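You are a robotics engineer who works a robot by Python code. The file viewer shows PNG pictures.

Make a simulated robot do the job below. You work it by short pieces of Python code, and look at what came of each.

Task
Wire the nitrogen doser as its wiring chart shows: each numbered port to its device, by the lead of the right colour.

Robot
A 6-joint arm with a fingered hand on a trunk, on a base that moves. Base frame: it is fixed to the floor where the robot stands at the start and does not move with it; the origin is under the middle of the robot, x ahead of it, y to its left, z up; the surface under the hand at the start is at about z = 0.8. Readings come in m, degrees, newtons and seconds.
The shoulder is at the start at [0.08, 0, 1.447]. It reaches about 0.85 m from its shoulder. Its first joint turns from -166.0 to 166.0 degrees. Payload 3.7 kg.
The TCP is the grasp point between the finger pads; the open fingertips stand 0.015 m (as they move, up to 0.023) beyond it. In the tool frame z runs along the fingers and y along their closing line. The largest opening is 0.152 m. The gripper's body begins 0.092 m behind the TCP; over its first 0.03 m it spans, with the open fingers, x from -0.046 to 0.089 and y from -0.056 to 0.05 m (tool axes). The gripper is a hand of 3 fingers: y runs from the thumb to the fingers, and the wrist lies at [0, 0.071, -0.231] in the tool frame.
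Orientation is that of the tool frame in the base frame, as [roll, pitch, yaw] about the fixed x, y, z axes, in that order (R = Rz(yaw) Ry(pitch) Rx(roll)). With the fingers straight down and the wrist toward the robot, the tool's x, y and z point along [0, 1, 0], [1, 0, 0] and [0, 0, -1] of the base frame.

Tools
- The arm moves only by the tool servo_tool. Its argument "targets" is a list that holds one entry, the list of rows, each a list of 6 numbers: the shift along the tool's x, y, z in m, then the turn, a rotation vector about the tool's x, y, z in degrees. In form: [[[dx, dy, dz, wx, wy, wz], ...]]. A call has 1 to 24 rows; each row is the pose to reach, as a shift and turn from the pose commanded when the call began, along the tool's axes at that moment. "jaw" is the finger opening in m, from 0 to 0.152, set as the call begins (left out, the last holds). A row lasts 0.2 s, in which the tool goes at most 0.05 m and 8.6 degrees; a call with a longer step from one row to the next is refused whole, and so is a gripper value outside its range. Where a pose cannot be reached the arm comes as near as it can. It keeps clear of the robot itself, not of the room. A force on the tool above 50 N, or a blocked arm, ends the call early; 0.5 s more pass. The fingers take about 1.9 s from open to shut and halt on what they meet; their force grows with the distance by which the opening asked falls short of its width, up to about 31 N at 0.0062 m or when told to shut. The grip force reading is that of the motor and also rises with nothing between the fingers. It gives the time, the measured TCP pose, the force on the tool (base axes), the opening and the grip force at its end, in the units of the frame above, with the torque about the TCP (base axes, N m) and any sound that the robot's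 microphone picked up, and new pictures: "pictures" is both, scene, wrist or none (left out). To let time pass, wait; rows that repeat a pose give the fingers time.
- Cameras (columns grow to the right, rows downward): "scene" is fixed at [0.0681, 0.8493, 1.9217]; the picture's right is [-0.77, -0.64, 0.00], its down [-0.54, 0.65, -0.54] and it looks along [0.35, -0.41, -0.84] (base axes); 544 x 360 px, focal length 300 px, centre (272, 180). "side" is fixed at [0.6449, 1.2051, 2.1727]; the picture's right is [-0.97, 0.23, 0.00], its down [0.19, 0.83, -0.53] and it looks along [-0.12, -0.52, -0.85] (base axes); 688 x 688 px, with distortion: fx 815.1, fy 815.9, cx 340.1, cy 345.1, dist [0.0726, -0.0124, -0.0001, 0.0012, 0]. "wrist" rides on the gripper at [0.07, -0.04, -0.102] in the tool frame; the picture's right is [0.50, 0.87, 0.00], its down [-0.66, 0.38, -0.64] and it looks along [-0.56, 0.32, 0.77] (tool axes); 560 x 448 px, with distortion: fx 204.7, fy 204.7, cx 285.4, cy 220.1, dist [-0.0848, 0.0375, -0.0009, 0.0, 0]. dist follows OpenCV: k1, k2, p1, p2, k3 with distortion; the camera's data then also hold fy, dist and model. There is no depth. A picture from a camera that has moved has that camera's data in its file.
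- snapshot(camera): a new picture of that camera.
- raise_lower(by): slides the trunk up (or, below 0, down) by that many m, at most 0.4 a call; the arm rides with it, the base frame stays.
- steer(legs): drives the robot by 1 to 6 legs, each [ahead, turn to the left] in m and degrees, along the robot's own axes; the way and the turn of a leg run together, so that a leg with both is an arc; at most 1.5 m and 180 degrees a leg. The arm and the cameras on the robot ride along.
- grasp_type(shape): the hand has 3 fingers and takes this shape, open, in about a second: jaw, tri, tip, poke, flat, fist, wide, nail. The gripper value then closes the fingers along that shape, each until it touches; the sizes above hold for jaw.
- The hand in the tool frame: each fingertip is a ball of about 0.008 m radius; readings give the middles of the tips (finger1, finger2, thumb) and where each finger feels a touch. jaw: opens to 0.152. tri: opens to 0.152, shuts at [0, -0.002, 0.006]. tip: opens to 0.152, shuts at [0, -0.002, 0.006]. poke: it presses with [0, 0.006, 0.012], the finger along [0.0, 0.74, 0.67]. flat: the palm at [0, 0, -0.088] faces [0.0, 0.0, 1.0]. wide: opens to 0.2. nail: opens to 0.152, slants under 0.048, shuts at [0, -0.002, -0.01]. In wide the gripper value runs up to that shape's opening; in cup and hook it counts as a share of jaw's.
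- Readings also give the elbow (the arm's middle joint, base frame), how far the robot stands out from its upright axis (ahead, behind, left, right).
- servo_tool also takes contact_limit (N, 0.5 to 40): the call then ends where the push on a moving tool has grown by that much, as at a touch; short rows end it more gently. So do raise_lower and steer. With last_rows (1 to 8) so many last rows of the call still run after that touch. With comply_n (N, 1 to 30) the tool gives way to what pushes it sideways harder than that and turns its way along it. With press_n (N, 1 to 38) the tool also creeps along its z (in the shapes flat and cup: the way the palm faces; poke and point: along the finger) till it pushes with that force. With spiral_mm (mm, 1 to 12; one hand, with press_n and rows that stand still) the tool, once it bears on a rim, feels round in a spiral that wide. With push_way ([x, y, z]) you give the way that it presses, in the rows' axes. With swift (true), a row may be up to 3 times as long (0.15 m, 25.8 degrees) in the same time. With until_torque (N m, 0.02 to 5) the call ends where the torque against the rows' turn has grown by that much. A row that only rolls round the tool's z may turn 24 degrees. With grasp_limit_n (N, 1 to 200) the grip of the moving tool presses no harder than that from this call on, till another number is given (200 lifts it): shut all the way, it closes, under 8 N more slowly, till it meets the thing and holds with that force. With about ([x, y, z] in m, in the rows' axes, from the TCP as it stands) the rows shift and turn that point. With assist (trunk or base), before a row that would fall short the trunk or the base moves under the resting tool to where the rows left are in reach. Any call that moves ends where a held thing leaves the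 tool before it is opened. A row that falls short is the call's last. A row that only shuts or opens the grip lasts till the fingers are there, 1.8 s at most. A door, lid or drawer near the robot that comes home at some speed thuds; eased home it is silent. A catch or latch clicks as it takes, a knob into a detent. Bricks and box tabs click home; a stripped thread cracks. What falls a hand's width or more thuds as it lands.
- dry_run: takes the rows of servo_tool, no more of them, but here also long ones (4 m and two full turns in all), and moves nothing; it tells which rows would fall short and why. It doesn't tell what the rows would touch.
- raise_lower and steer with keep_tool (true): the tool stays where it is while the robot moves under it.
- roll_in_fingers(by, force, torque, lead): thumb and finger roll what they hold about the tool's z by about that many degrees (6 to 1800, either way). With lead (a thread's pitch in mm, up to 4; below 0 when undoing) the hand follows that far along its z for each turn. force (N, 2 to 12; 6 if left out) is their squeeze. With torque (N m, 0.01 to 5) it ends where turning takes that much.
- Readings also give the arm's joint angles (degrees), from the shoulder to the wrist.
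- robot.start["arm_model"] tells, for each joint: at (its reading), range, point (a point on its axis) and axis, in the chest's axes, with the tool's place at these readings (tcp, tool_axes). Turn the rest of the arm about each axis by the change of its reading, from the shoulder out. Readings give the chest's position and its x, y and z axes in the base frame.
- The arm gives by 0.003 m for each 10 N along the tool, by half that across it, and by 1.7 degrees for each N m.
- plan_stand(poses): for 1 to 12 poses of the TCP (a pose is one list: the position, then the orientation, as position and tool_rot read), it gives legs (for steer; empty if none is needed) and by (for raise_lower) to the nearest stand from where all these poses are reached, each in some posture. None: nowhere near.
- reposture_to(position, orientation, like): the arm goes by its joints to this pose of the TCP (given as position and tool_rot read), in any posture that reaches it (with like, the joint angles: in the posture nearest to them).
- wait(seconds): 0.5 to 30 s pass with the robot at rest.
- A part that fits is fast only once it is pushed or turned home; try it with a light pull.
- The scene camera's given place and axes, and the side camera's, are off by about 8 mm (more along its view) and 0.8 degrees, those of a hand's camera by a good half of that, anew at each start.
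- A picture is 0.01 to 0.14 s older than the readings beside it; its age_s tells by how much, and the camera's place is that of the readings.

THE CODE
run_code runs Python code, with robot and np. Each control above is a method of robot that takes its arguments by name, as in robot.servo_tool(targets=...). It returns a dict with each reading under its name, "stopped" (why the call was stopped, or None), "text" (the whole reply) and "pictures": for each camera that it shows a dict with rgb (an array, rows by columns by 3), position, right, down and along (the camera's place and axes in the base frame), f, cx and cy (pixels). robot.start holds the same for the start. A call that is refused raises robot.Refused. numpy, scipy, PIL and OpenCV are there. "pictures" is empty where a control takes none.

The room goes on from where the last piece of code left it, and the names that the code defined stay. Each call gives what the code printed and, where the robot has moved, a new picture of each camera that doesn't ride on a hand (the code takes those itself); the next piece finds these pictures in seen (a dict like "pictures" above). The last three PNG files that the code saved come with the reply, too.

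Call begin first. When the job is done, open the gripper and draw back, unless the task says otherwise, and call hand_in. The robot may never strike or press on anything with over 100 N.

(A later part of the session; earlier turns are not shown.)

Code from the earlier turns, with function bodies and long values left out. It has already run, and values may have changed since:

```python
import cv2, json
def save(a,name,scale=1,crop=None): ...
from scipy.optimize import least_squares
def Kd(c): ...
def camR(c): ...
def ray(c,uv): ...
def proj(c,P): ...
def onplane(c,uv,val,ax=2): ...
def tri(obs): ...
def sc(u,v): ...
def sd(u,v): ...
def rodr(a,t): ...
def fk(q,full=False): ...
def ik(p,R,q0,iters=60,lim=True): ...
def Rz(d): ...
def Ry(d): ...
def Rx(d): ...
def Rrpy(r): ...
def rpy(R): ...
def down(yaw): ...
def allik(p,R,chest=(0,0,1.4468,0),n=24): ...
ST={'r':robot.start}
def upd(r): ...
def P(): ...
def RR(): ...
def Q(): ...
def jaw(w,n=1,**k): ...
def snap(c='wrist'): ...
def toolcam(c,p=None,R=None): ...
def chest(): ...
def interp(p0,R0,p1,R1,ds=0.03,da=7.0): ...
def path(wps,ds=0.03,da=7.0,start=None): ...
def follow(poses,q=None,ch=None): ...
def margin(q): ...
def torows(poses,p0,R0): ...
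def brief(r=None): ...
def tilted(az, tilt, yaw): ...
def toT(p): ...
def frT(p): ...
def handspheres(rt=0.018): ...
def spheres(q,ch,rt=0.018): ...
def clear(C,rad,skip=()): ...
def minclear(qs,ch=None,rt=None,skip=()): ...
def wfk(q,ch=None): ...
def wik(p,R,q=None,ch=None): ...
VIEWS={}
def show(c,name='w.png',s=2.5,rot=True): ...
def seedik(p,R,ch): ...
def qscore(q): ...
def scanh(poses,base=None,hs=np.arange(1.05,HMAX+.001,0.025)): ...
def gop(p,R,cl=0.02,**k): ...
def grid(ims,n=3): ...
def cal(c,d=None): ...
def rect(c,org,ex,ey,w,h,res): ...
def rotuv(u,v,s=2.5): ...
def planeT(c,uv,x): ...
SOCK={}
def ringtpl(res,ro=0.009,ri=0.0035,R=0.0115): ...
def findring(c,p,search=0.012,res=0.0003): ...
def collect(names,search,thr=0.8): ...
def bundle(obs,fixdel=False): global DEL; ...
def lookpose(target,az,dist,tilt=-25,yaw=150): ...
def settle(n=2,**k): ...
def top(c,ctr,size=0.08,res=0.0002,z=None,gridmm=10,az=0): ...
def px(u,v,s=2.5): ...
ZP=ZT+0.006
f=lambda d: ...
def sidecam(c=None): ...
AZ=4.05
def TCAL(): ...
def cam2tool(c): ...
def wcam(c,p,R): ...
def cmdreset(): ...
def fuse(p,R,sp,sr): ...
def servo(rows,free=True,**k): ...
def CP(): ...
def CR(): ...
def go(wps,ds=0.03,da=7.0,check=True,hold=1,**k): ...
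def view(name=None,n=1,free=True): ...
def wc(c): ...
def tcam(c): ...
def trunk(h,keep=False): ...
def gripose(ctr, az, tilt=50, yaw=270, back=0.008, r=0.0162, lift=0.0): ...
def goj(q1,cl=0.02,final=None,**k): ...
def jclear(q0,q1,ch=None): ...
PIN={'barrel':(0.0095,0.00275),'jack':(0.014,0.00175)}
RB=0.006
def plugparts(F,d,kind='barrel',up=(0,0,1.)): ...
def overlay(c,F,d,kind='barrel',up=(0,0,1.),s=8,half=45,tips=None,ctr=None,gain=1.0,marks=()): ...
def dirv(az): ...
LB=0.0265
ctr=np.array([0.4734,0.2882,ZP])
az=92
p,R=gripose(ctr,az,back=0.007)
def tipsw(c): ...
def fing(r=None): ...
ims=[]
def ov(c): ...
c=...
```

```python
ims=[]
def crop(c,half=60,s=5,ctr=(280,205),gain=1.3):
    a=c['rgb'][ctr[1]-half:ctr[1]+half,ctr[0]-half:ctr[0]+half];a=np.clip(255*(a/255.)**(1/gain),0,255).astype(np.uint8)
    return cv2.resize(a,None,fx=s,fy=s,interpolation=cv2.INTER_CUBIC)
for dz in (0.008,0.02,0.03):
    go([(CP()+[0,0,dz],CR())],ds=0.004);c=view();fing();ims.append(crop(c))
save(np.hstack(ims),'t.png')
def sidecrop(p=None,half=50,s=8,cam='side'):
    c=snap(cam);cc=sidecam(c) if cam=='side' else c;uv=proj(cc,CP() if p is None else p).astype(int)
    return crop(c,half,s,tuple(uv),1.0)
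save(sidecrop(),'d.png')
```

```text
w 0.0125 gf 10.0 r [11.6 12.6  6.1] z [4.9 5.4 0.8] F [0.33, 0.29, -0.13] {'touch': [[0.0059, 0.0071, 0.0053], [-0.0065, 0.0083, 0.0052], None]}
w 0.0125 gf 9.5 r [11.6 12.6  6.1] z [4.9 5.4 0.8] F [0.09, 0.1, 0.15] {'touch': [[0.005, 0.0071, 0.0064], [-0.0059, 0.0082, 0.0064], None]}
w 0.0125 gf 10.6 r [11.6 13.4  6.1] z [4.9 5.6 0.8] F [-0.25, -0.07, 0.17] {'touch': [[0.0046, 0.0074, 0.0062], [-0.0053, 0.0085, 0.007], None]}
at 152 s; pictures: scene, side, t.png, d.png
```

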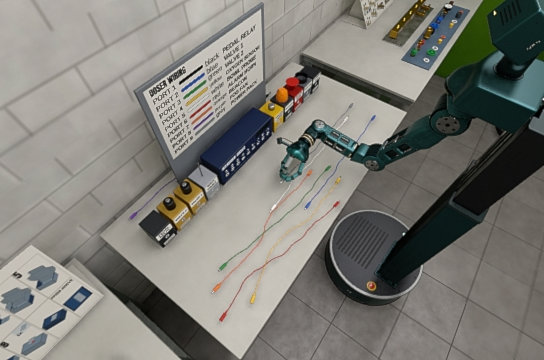

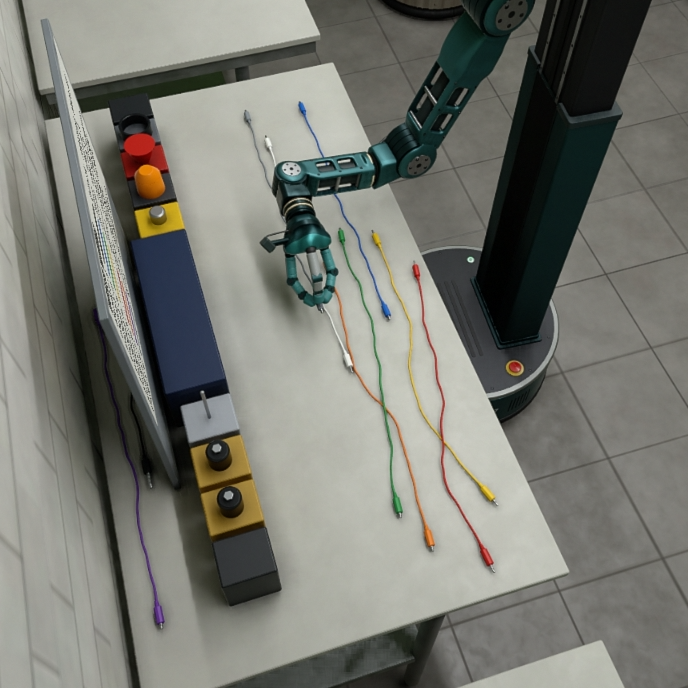

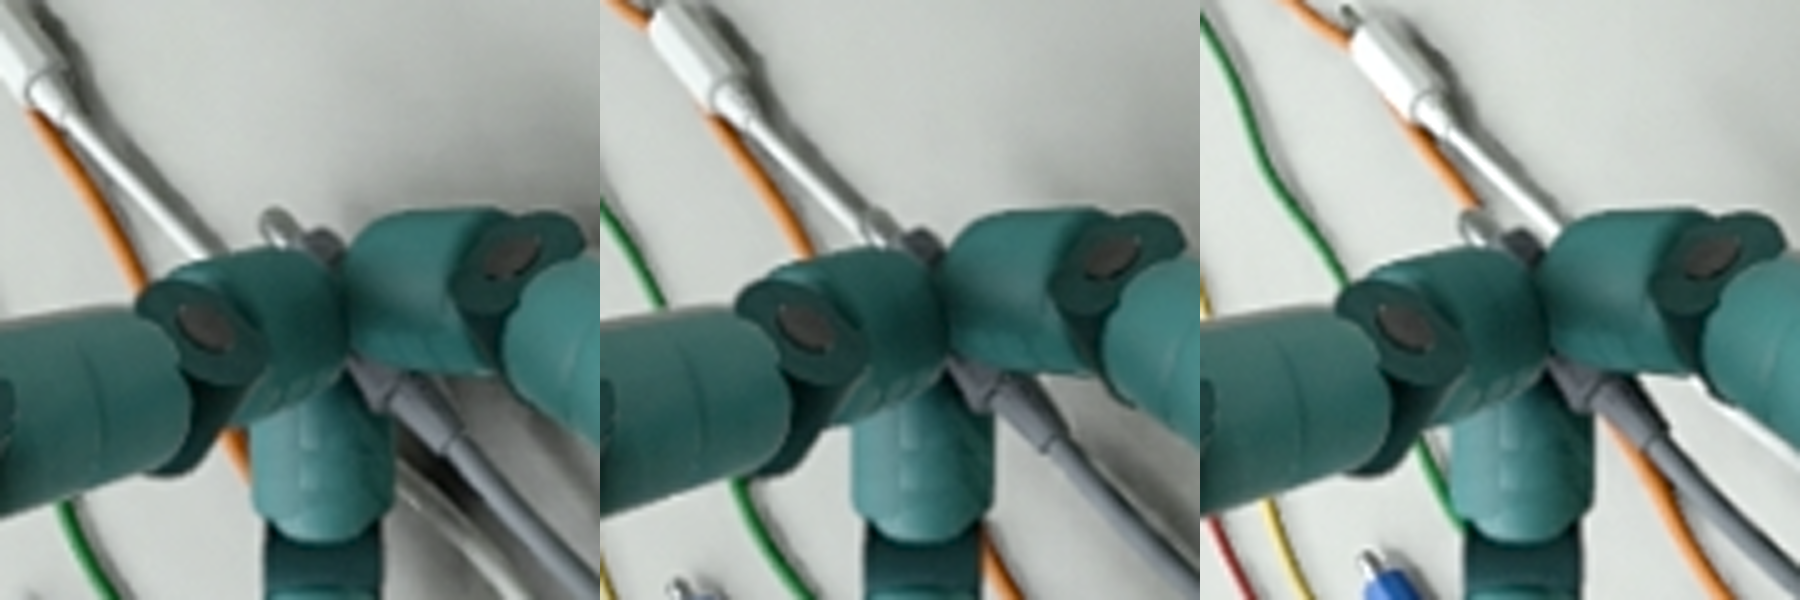

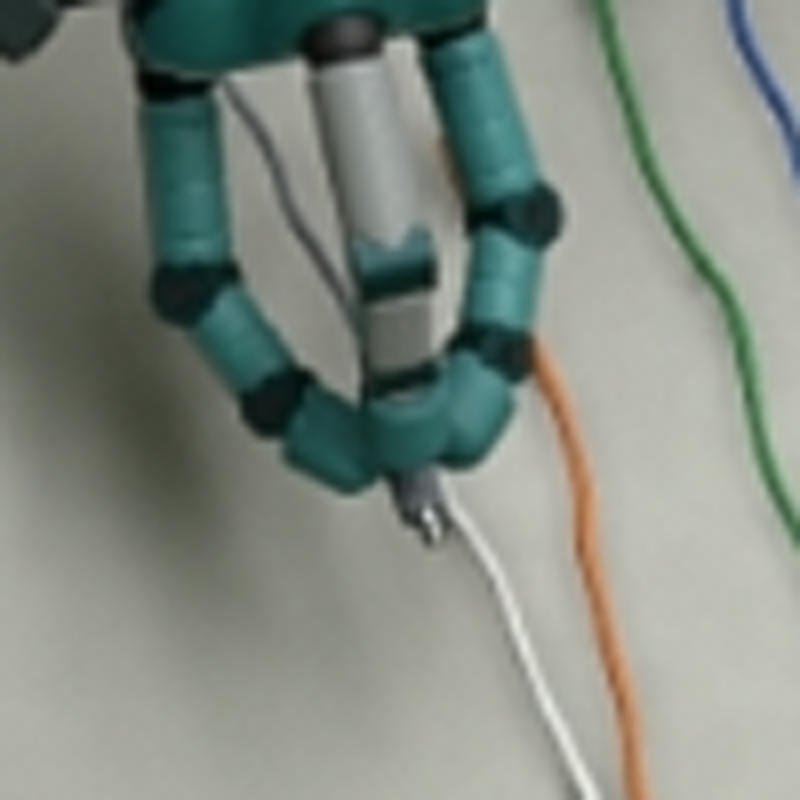

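```python
c=view('inhand1')
def zoom(c,x0,y0,w,h,s=10,gain=1.4,step=10):
    a=c['rgb'][y0:y0+h,x0:x0+w];a=np.clip(255*(a/255.)**(1/gain),0,255).astype(np.uint8)
    im=cv2.resize(a,None,fx=s,fy=s,interpolation=cv2.INTER_LANCZOS4)
    return im
save(zoom(c,255,170,80,80),'t.png')
ims=[]
for vn,uv,a in [('right',(692,337),-87.5),('mid',(716,418),-92.5),('mid',(910,487),-84.5)]:
    cc=cal(VIEWS[vn]);p_=onplane(cc,px(*uv),ZP);ims.append(overlay(cc,p_+LB/2*dirv(a),dirv(a),'jack' if uv[0]==910 else 'barrel',half=40,s=7))
save(np.hstack(ims),'d.png')
```

```text
at 152 s; pictures: scene, side, t.png, d.png
```

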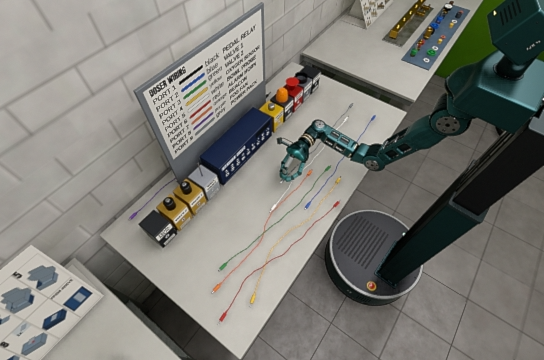

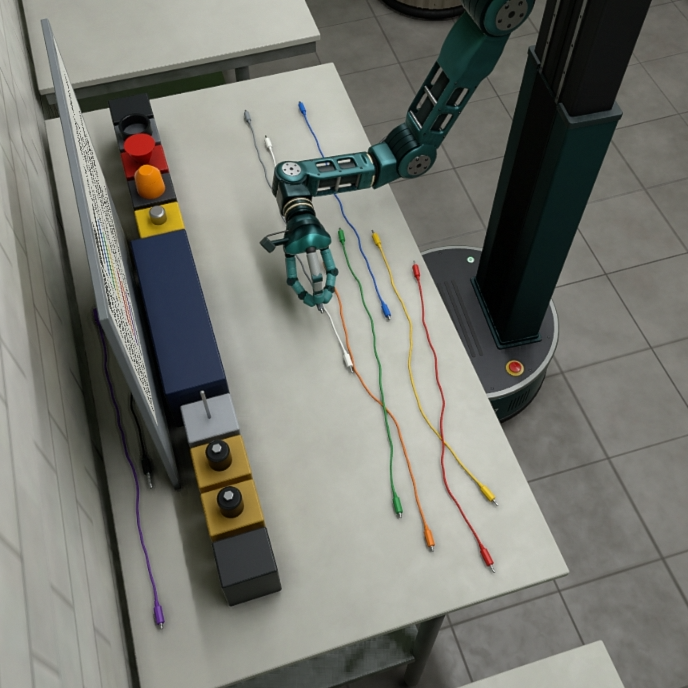

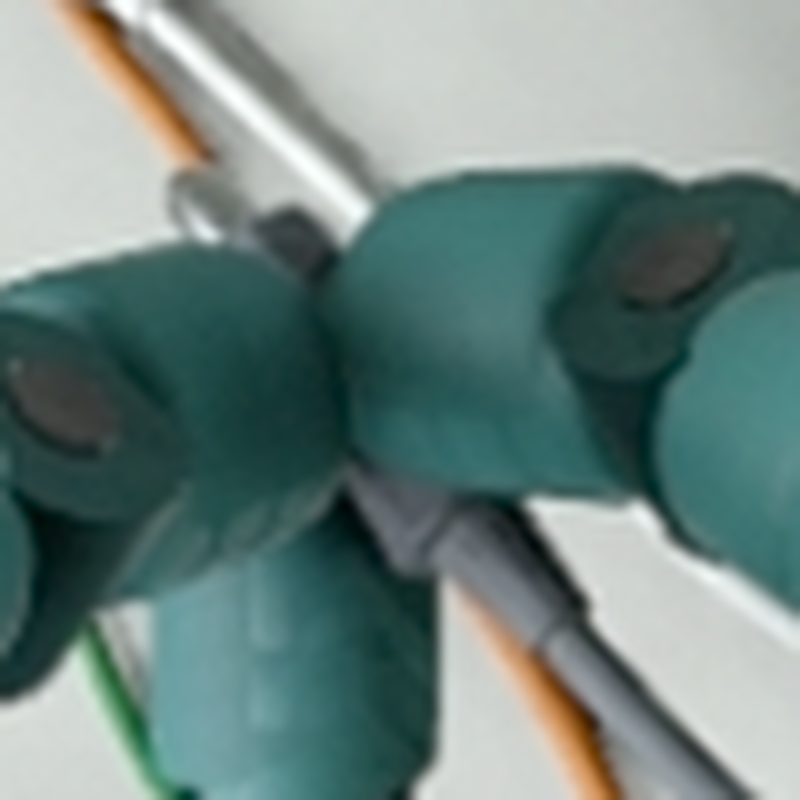

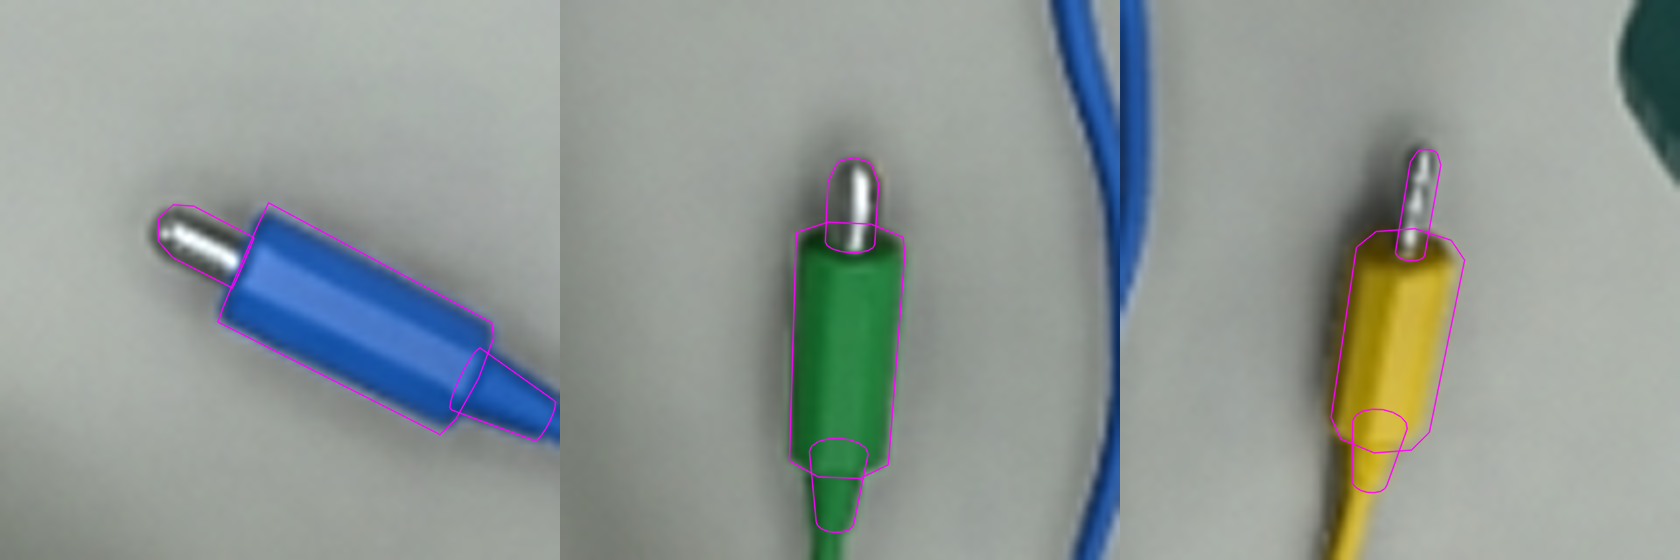

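```python
def zp(u,v,x0=255,y0=170,s=10): return np.array([x0+(u+.5)/s-.5,y0+(v+.5)/s-.5])
def inhand(uvA,uvB,kind,xm=0.0,yaw=270):
    t=TCAL();L,rp=PIN[kind];D=LB+0.01+L-rp;a,b=ray(t,uvA),ray(t,uvB);o=t['position']
    n=np.array([-np.sin(np.radians(yaw)),np.cos(np.radians(yaw)),0])   # pinch line
    def f(x):
        A,B=o+a*x[0],o+b*x[1];d=(A-B)/np.linalg.norm(A-B);M=B+d*0.018
        return [(np.linalg.norm(A-B)-D)/0.0006,(M@n-xm)/0.0006,(d@n)/0.035]
    s=least_squares(f,[0.16,0.135],x_scale=1e-3);A,B=o+a*s.x[0],o+b*s.x[1];d=(A-B)/np.linalg.norm(A-B)
    F=A-d*(L-rp)
    print('F',(F*1000).round(1),'tilt',np.degrees(np.arcsin(d[2])).round(1),'yaw',np.degrees(np.arcsin(d@n)).round(1),'res',np.round(s.fun,1))
    return F,d
Ft,dt=inhand(zp(203,205),zp(563,630),'barrel',-0.0004)
def upt(d,yaw=270):
    u=np.array([np.cos(np.radians(yaw)),np.sin(np.radians(yaw)),0]);v=u-[0,0,1];v=v-d*(v@d);return v/np.linalg.norm(v)
save(overlay(tcam(c),Ft,dt,up=upt(dt),half=45,s=9,ctr=np.array([290,208]),gain=1.4),'t.png')
NRM=dirv(AZ)
def insR(dt,yaw=270,roll=0):
    u=upt(dt,yaw);Mt=np.array([dt,np.cross(u,dt),u]).T
    return Rz(AZ)@Rx(roll)@Mt.T
def inspose(sock,gap,Ft,dt,yaw=270,roll=0,off=(0,0)):
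    # gap: distance from the plug body's front to the socket's face
    R=insR(dt,yaw,roll);F=SOCK[sock]-NRM*gap+frT([0,off[0],off[1]])
    return F-R@Ft,R
for roll in (0,-15,15):
    ps=[inspose('9',g,Ft,dt,roll=roll) for g in (0.08,0.0)]
    print(roll,[(a,b,c_.tolist()) for a,b,c_ in scanh(ps)[:5]])
```

```text
F [-0.6 -4.  24.1] tilt 47.8 yaw -0.5 res [-0.1 -0.1 -0.2]
0 [(np.float64(17.1), np.float64(1.225), [-20.0, 5.0, 109.0, -33.0, -31.0, -150.0]), (np.float64(16.1), np.float64(1.2), [-20.0, 7.0, 113.0, -29.0, -36.0, -155.0]), (np.float64(15.6), np.float64(1.225), [-20.0, 5.0, 109.0, 147.0, 31.0, 30.0]), (np.float64(12.9), np.float64(1.25), [-20.0, 4.0, 105.0, -38.0, -27.0, -144.0]), (np.float64(12.9), np.float64(1.25), [-20.0, 4.0, 105.0, 142.0, 27.0, 36.0])]
-15 [(np.float64(18.4), np.float64(1.225), [-25.0, 6.0, 107.0, 137.0, 33.0, 24.0]), (np.float64(18.2), np.float64(1.2), [-25.0, 8.0, 111.0, 142.0, 37.0, 18.0]), (np.float64(15.6), np.float64(1.225), [-25.0, 6.0, 107.0, -43.0, -33.0, -156.0]), (np.float64(14.9), np.float64(1.25), [-25.0, 6.0, 102.0, -49.0, -29.0, -149.0]), (np.float64(14.9), np.float64(1.25), [-25.0, 6.0, 102.0, 131.0, 29.0, 31.0])]
15 [(np.float64(20.2), np.float64(1.175), [-14.0, 7.0, 118.0, -17.0, -38.0, -151.0]), (np.float64(19.6), np.float64(1.2), [-14.0, 5.0, 114.0, -19.0, -33.0, -148.0]), (np.float64(18.1), np.float64(1.15), [-14.0, 9.0, 121.0, -15.0, -44.0, -154.0]), (np.float64(16.4), np.float64(1.125), [-14.0, 12.0, 124.0, -14.0, -49.0, -155.0]), (np.float64(14.9), np.float64(1.1), [-14.0, 15.0, 127.0, -13.0, -54.0, -157.0])]
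at 152 s; pictures: t.png
```

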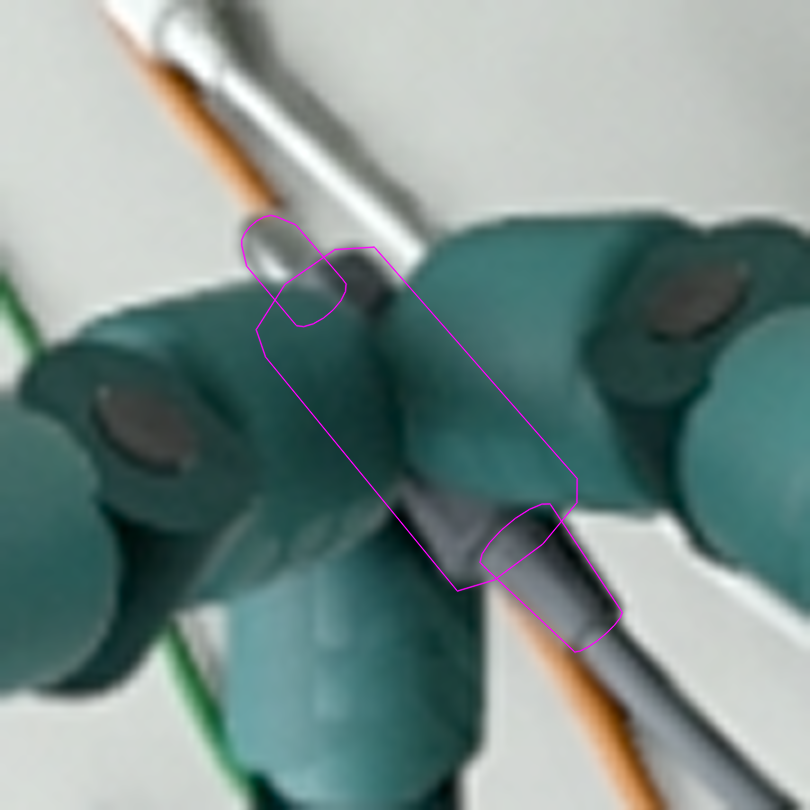

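```python
p1,R1=inspose('9',0.09,Ft,dt);p1=p1+[0,0,0.05]
ch=list(chest());print(Q(),ch)
for h in (1.27,1.25,1.225):
  ch[2]=h
  for s in seedik(p1,R1,ch):
    qs=np.array([Q()+(s-Q())*t for t in np.linspace(0,1,9)]);print(h,s.round(),minclear(qs,ch))
    if s[4]>0 and h==1.27:
        for q in qs: pp,Rr=wfk(q,ch);print(pp,Rr@dt)
```

```text
[ -8.5  18.5  81.8  89.  -83.4 100.5] [0.001, 0.0011, 1.2707, np.float64(0.0)]
1.27 [ -20.    4.  112.  -32.  -32. -151.] (0.0281, 'table')
1.27 [-20.   4. 112. 148.  32.  29.] (0.0593, 'table')
[0.4745 0.2833 0.8767] [-0.0401  0.9983  0.0418]
[0.5214 0.299  0.9221] [0.1496 0.9655 0.213 ]
[0.5632 0.2932 0.9654] [0.3302 0.8715 0.3626]
[0.5973 0.2696 0.9979] [0.499  0.7304 0.4664]
[0.6216 0.235  1.0134] [0.6531 0.5627 0.5068]
[0.6344 0.1969 1.0095] [0.7878 0.3922 0.4749]
[0.6339 0.1626 0.9879] [0.8962 0.2421 0.3718]
[0.6188 0.1368 0.9532] [0.9694 0.1312 0.2076]
[0.5888 0.1214 0.9122] [ 0.9975  0.0706 -0.    ]
1.25 [ -20.    5.  115.  -29.  -36. -155.] (0.0128, 'table')
1.25 [-20.   5. 115. 151.  36.  25.] (0.0393, 'table')
1.225 [ -20.    7.  119.  -26.  -41. -159.] (-0.0066, 'table')
1.225 [-20.   7. 119. 154.  41.  21.] (0.0143, 'table')
at 152 s; pictures: none, as the robot has not moved
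```

```python
def q7(q): return [float(q[0]),float(q[1]),0.0,*map(float,q[2:])]
def repost(p,R,q,cl=0.02):
    mc=jclear(Q(),q)
    if mc[0]<cl: raise RuntimeError(f'clearance {mc}')
    r=upd(robot.reposture_to(position=list(map(float,p)),orientation=list(map(float,rpy(R))),like=q7(q)));cmdreset()
    if r['stopped']: print('STOPPED',r['stopped'])
    return r
s=[s for s in seedik(p1,R1,chest()) if s[4]>0][0]
r=repost(p1,R1,s);brief();fing()
trunk(1.24,True);brief()
go([inspose('9',0.06,Ft,dt)],ds=0.015);c=view();fing()
go([inspose('9',0.03,Ft,dt)],ds=0.01);c=view('pre9');fing();brief()
show(c,rot=False,s=2)
save(overlay(wc(c),c['tcp']+c['R']@Ft,c['R']@dt,half=55,s=8,ctr=np.array([275,195]),gain=1.4,marks=[SOCK['9']]),'t.png')
```

```text
p [0.588, 0.1214, 0.9126] rot [-132.0, 0.2, -86.5] F [-0.2, 0.0, -0.5] w 0.0125 gf 10.3 q [-20.0, 4.0, 112.0, 147.0, 32.0, 30.0] ch [0.001, 0.001, 1.271, 0.0] stop None
w 0.0125 gf 10.3 r [11.6 13.4  6.1] z [4.9 5.6 0.8] F [-0.2, 0.0, -0.5] {'touch': [[0.0055, 0.007, 0.0062], [-0.0049, 0.0083, 0.0063], None]}
p [0.5885, 0.1202, 0.9127] rot [-132.0, 0.1, -86.6] F [1.1, -0.2, 0.3] w 0.0125 gf 10.2 q [-20.0, 6.0, 116.0, 151.0, 37.0, 24.0] ch [-0.0, 0.0, 1.242, 0.0] stop None
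w 0.0125 gf 10.1 r [11.6 13.4  6.1] z [4.9 5.6 0.8] F [-0.29, 0.29, 0.08] {'touch': [[0.0045, 0.0072, 0.0062], [-0.0054, 0.008, 0.0062], None]}
w 0.0125 gf 9.3 r [10.9 13.4  6.1] z [4.5 5.6 0.8] F [0.2, 0.12, -0.43] {'touch': [[0.0052, 0.0066, 0.0054], [-0.0047, 0.0078, 0.0059], None]}
p [0.6478, 0.1261, 0.862] rot [-132.2, 0.0, -86.3] F [0.1, 0.7, 0.8] w 0.0125 gf 9.3 q [-18.0, 12.0, 95.0, 144.0, 24.0, 34.0] ch [0.0, 0.0, 1.242, 0.0] stop None
at 159 s; pictures: scene, side, w.png, t.png
```

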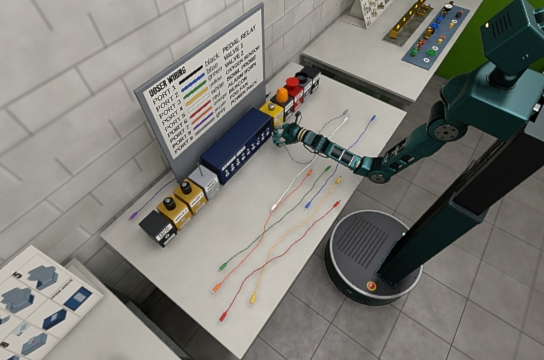

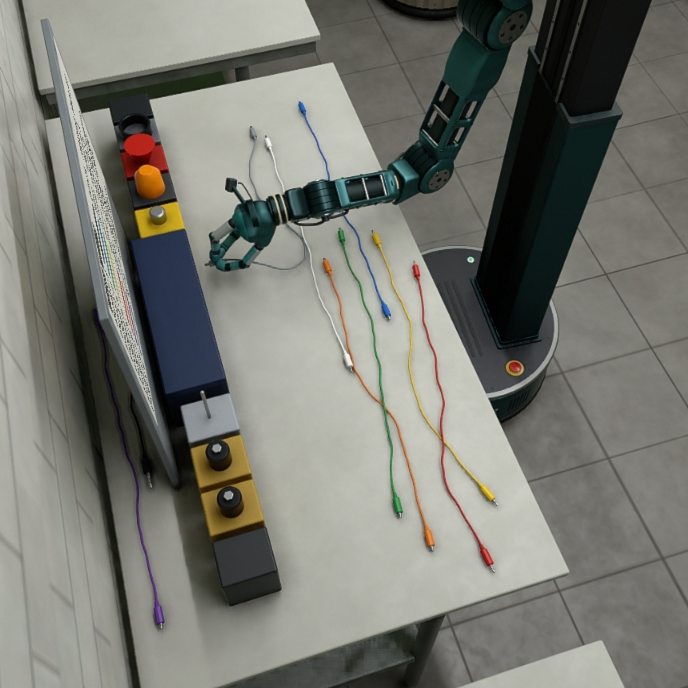

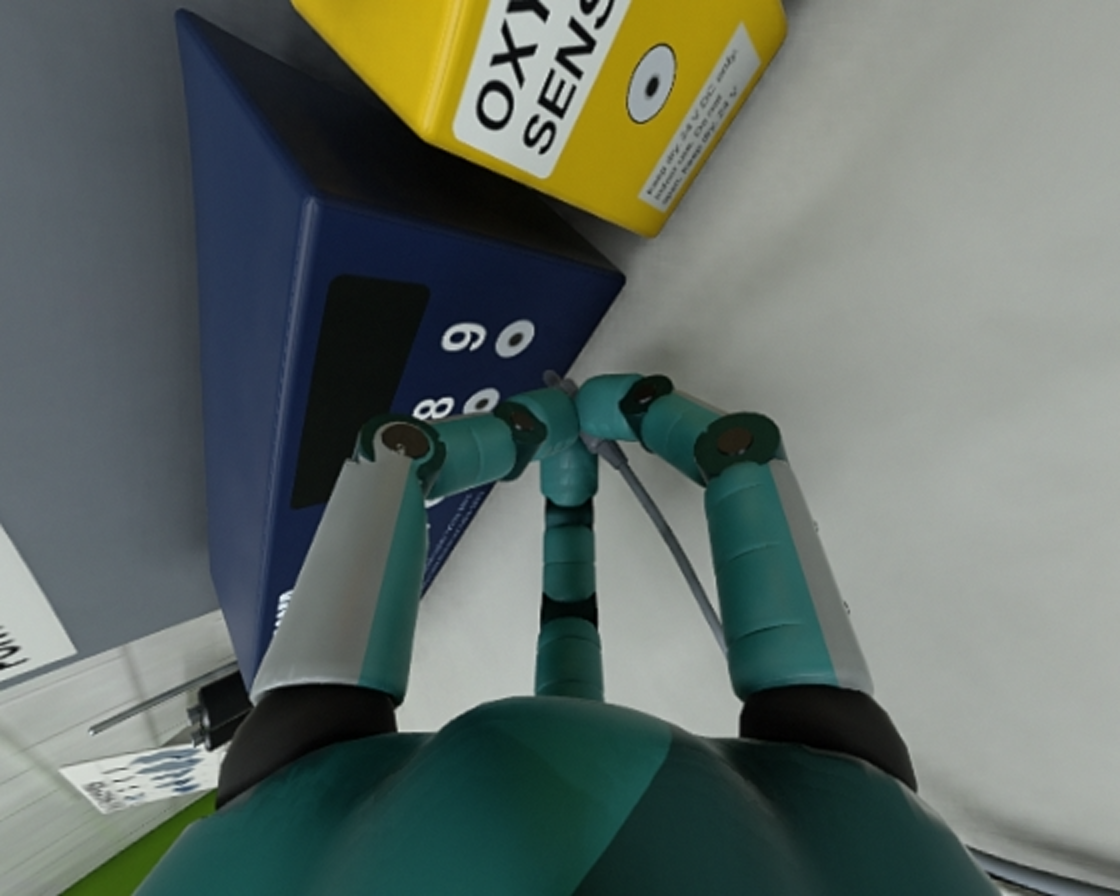

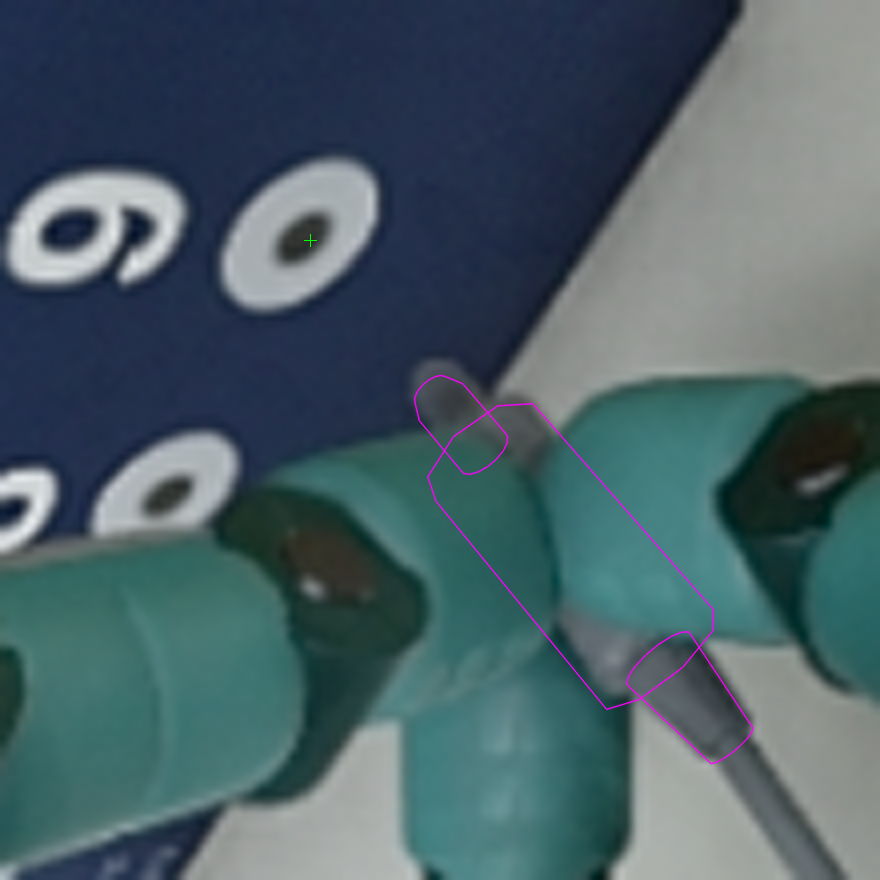

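```python
Ft,dt=inhand(zp(440,390,220,140,8),zp(730,738,220,140,8),'barrel',-0.0003)
def ovs(c,sock,kind='barrel',half=45,s=7,yaw=270,ctr=(280,198)): return overlay(wc(c),c['tcp']+c['R']@Ft,c['R']@dt,kind,half=half,s=s,ctr=np.array(ctr),gain=1.6,marks=[SOCK[sock]])
def gapnow(sock): 
    e=toT(SOCK[sock]-(CP()+CR()@Ft));return (e*1000).round(1)
go([inspose('9',0.016,Ft,dt)],ds=0.005);c=view();fing();ims=[ovs(c,'9')];print(gapnow('9'))
r=go([inspose('9',0.005,Ft,dt)],ds=0.0007,contact_limit=2,hold=0,free=False);c=view(None,3,False);fing();ims.append(ovs(c,'9'));print(gapnow('9'))
save(np.hstack(ims),'t.png')
```

```text
F [ 0.2 -4.7 24.7] tilt 46.2 yaw 1.2 res [0.3 0.2 0.6]
w 0.0125 gf 9.7 r [10.9 13.4  6.1] z [4.5 5.6 0.8] F [0.04, 0.37, 0.17] {'touch': [[0.0043, 0.0065, 0.006], [-0.0055, 0.0076, 0.0056], None]}
[16.   0.1  0.6]
STOPPED stopped in row 12: the force on the tool changed by as much as was asked; the commanded po
w 0.0125 gf 9.8 r [12.  13.4  6.1] z [4.9 5.6 0.8] F [-0.3, -0.91, 0.27] {'touch': [[0.0042, 0.0071, 0.0075], [-0.0052, 0.0071, 0.0066], None]}
[ 8.3 -1.4 -0.5]
at 164 s; pictures: scene, side, t.png
```

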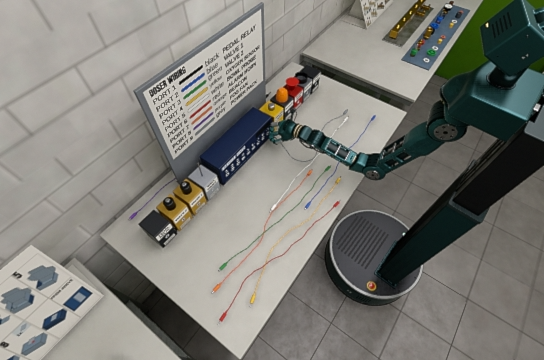

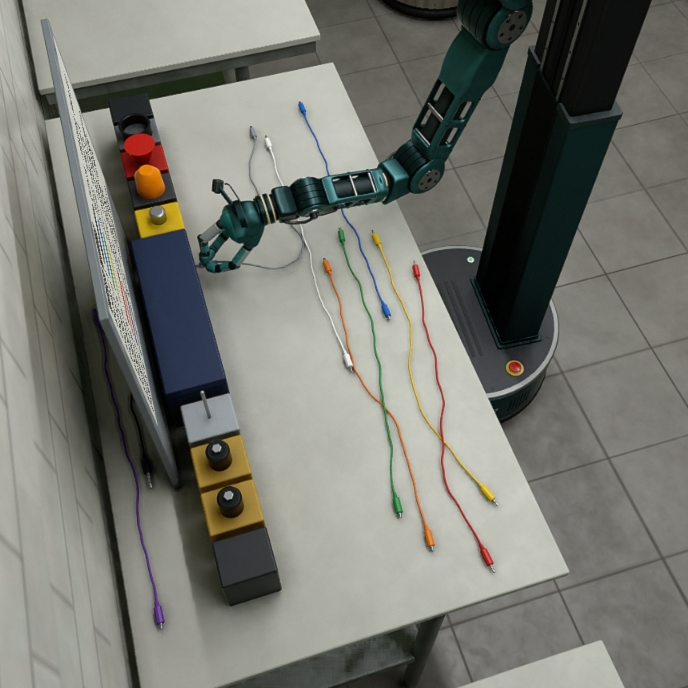

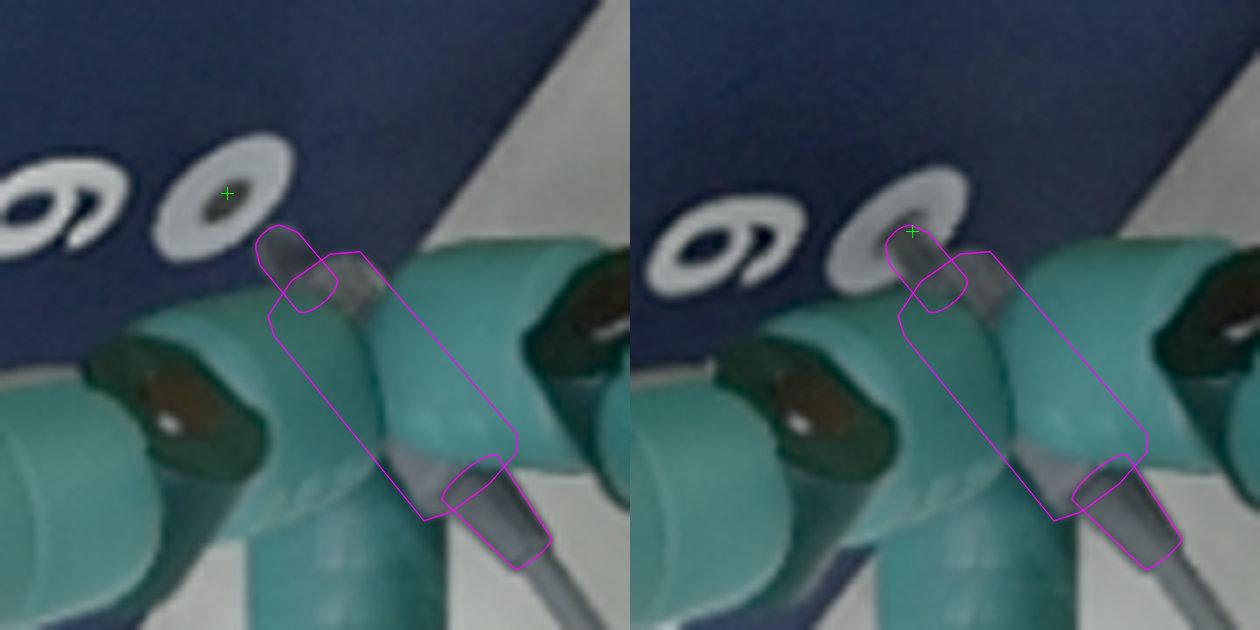

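```python
ims=[]
for i in range(4):
    r=go([(CP()+NRM*0.002,CR())],ds=0.0005,contact_limit=6,hold=0,free=False);snd=[l for l in r['text'].split('\n') if 'sound' in l or 'click' in l]
    c=view(None,3,False);fing();print(gapnow('9'),snd);ims.append(ovs(c,'9',s=5))
    if r['stopped'] or np.linalg.norm(ST['r']['mean force'])>6: break
save(np.hstack(ims),'t.png')
```

```text
w 0.0125 gf 10.4 r [11.7 13.4  6.1] z [4.5 5.6 0.8] F [-3.16, -0.73, 0.22] {'touch': [[0.0055, 0.0069, 0.0066], [-0.0051, 0.0081, 0.0059], None]}
[ 6.3 -1.4 -0.5] []
w 0.0125 gf 9.9 r [11.7 13.4  6.1] z [4.5 5.6 0.8] F [-4.12, -1.0, 0.36] {'touch': [[0.0051, 0.0071, 0.0069], [-0.0047, 0.008, 0.0059], None]}
[ 4.3 -1.4 -0.5] []
w 0.0125 gf 9.8 r [11.7 13.4  6.1] z [4.5 5.6 0.8] F [-5.36, -1.04, 0.36] {'touch': [[0.0056, 0.0071, 0.0078], [-0.0061, 0.0081, 0.0063], None]}
[ 2.3 -1.4 -0.5] []
w 0.0125 gf 10.1 r [11.1 12.2  6.1] z [5.5 3.4 0.8] F [-6.78, -1.02, 0.09] {'touch': [[0.0049, 0.0069, 0.0083], [-0.0052, 0.0071, 0.0065], None]}
[ 0.3 -1.4 -0.5] []
at 172 s; pictures: scene, side, t.png
```

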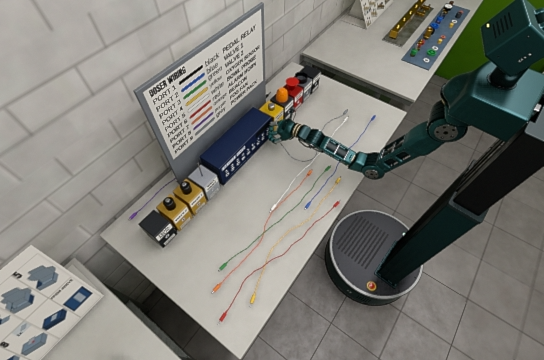

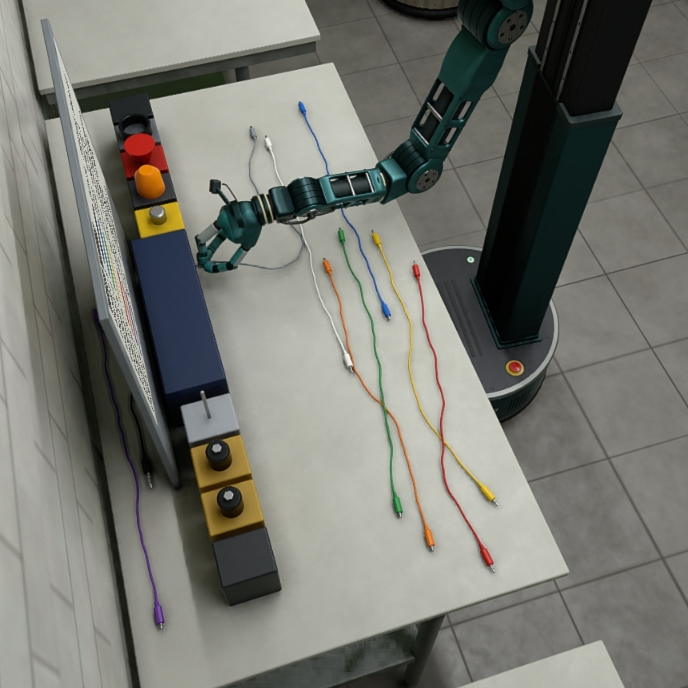

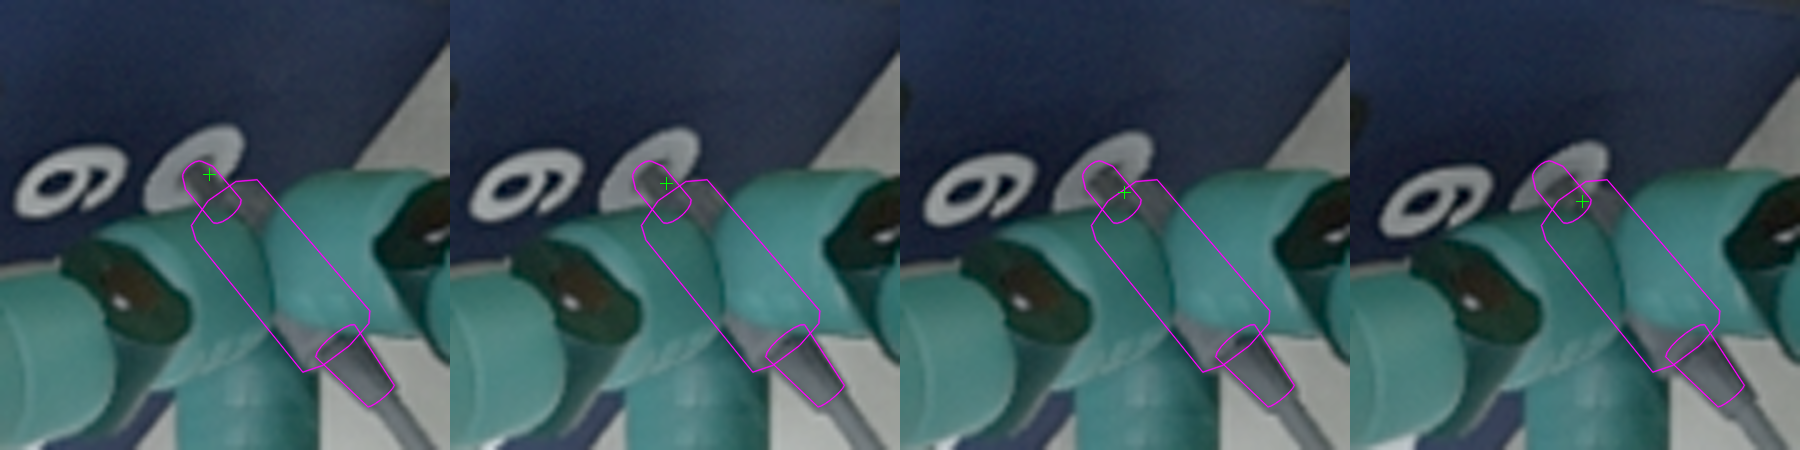

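```python
ims=[]
def extra(r):
    known=('t:','position','tool_rot','contact_force','mean force','moment','gripper_','shape','fingertips','touch','joint','elbow','trunk','robot x','stands','chest')
    return [l for l in r['text'].split('\n') if l and not l.startswith(known)]
for i in range(4):
    r=go([(CP()+NRM*0.0015,CR())],ds=0.0005,contact_limit=6,hold=0,free=False);snd=extra(r)
    c=view(None,3,False);fing();print(gapnow('9'),toT(P()),snd,extra(ST['r']));ims.append(ovs(c,'9',s=5))
    if r['stopped'] or np.linalg.norm(ST['r']['mean force'])>12: break
save(np.hstack(ims),'t.png');save(sidecrop(half=35,s=12),'d.png')
```

```text
w 0.0125 gf 9.7 r [11.1 12.2  6.1] z [5.5 3.4 0.8] F [-7.05, -1.28, -0.14] {'touch': [[0.0047, 0.0069, 0.0089], [-0.0054, 0.008, 0.0079], None]}
[-1.2 -1.4 -0.5] [0.6825 0.0814 0.8632] [] []
w 0.0125 gf 10.4 r [11.1 12.2  6.1] z [5.5 3.4 0.8] F [-6.96, -1.06, 0.33] {'touch': [[0.0051, 0.0072, 0.0102], [-0.005, 0.0079, 0.008], None]}
[-2.7 -1.4 -0.5] [0.6835 0.0812 0.8634] [] []
w 0.0125 gf 9.7 r [11.1 12.2  6.1] z [5.5 3.4 0.8] F [-7.46, -0.67, -0.17] {'touch': [[0.0053, 0.0086, 0.0098], [-0.0046, 0.0088, 0.0084], None]}
[-4.2 -1.4 -0.5] [0.6853 0.081  0.8635] [] []
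w 0.0125 gf 9.8 r [11.1 12.2  6.1] z [5.5 3.4 0.8] F [-7.6, -1.35, 0.29] {'touch': [[0.0054, 0.0078, 0.011], [-0.0046, 0.008, 0.0085], None]}
[-5.7 -1.4 -0.5] [0.6874 0.0812 0.8623] [] []
at 178 s; pictures: scene, side, t.png, d.png
```

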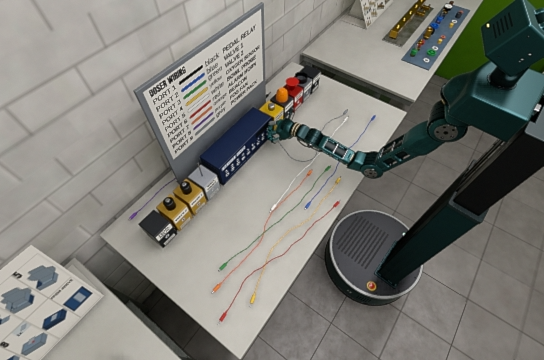

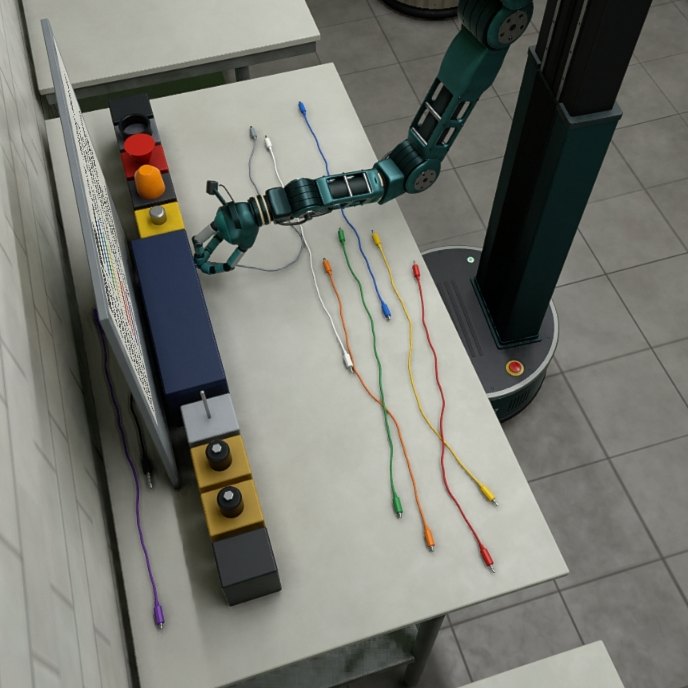

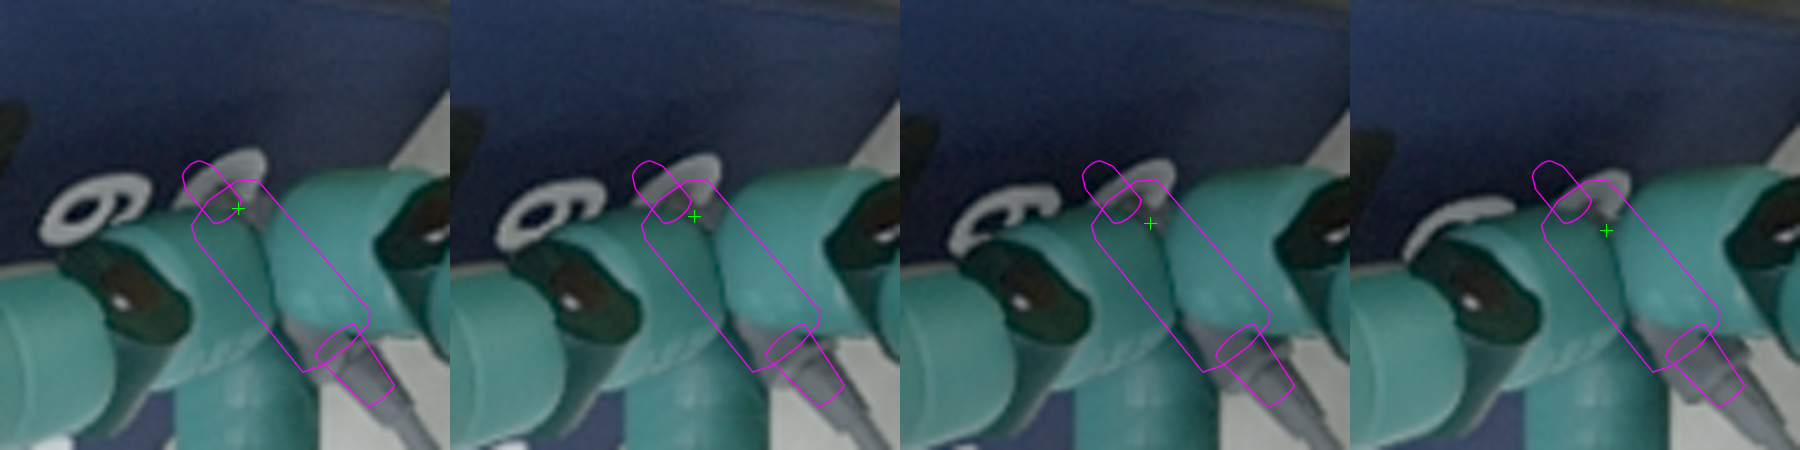

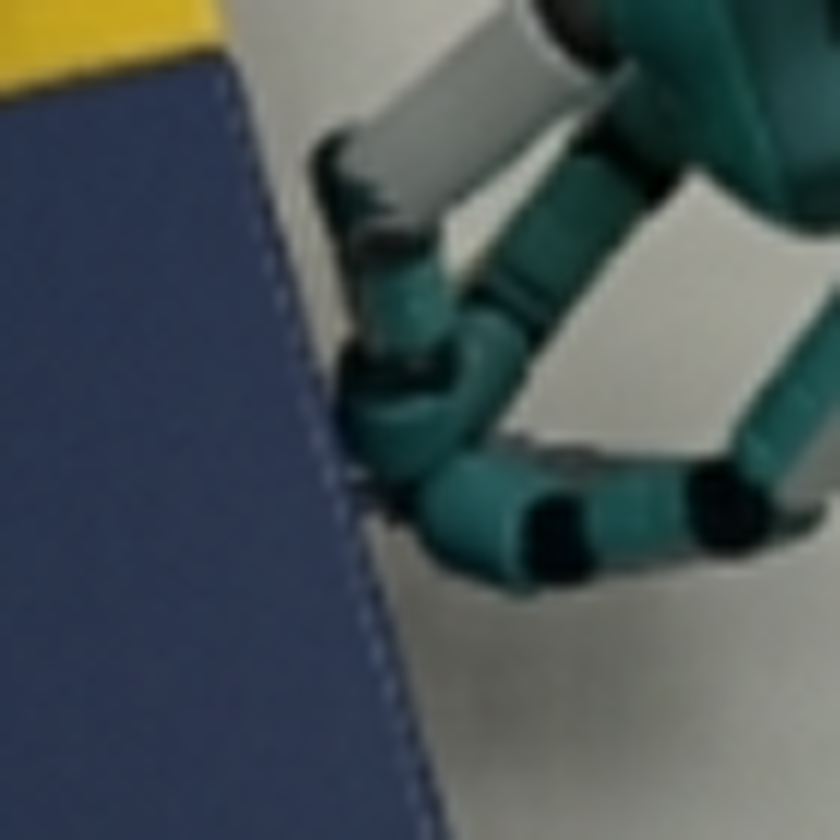

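```python
ims=[]
jaw(0.0,4,free=False,grasp_limit_n=25);c=view(None,2,False);fing();ims.append(ovs(c,'9',s=5))
for i in range(3):
    r=go([(CP()+NRM*0.0015,CR())],ds=0.0005,contact_limit=6,hold=0,free=False);snd=extra(r)
    c=view(None,3,False);fing();print(gapnow('9'),toT(P()),snd,extra(ST['r']));ims.append(ovs(c,'9',s=5))
    if r['stopped'] or snd or np.linalg.norm(ST['r']['mean force'])>16: break
save(np.hstack(ims),'t.png');save(sidecrop(half=35,s=12),'d.png')
```

```text
w 0.012 gf 25.2 r [11.3 11.4  1.1] z [ 3.1  3.7 -1.4] F [-6.85, -1.37, 0.24] {'touch': [[0.0058, 0.0072, 0.0097], [-0.0065, 0.0076, 0.0095], None]}
w 0.012 gf 25.9 r [11.3 11.4  1.1] z [ 3.1  3.7 -1.4] F [-8.41, -1.02, -0.82] {'touch': [[0.0047, 0.0062, 0.0103], [-0.0058, 0.0085, 0.0085], None]}
[-7.2 -1.4 -0.5] [0.6877 0.0812 0.8621] [] []
far from aim [-0.0066 -0.      0.0001]
w 0.0121 gf 25.1 r [11.3 11.4  1.1] z [ 3.1  3.7 -1.4] F [-11.49, -1.39, -0.61] {'touch': [[0.0052, 0.007, 0.0104], [-0.0053, 0.0079, 0.0089], None]}
[-2.1 -1.9 -0.4] [0.6876 0.0815 0.8633] [] []
w 0.0116 gf 24.9 r [11.3 11.4  2. ] z [ 3.1  3.7 -1.8] F [-10.89, -1.76, -0.04] {'touch': [[0.0045, 0.0066, 0.0101], [-0.0051, 0.0086, 0.01], None]}
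[-3.6 -1.9 -0.4] [0.6905 0.0812 0.8613] [] []
at 192 s; pictures: scene, side, t.png, d.png
```

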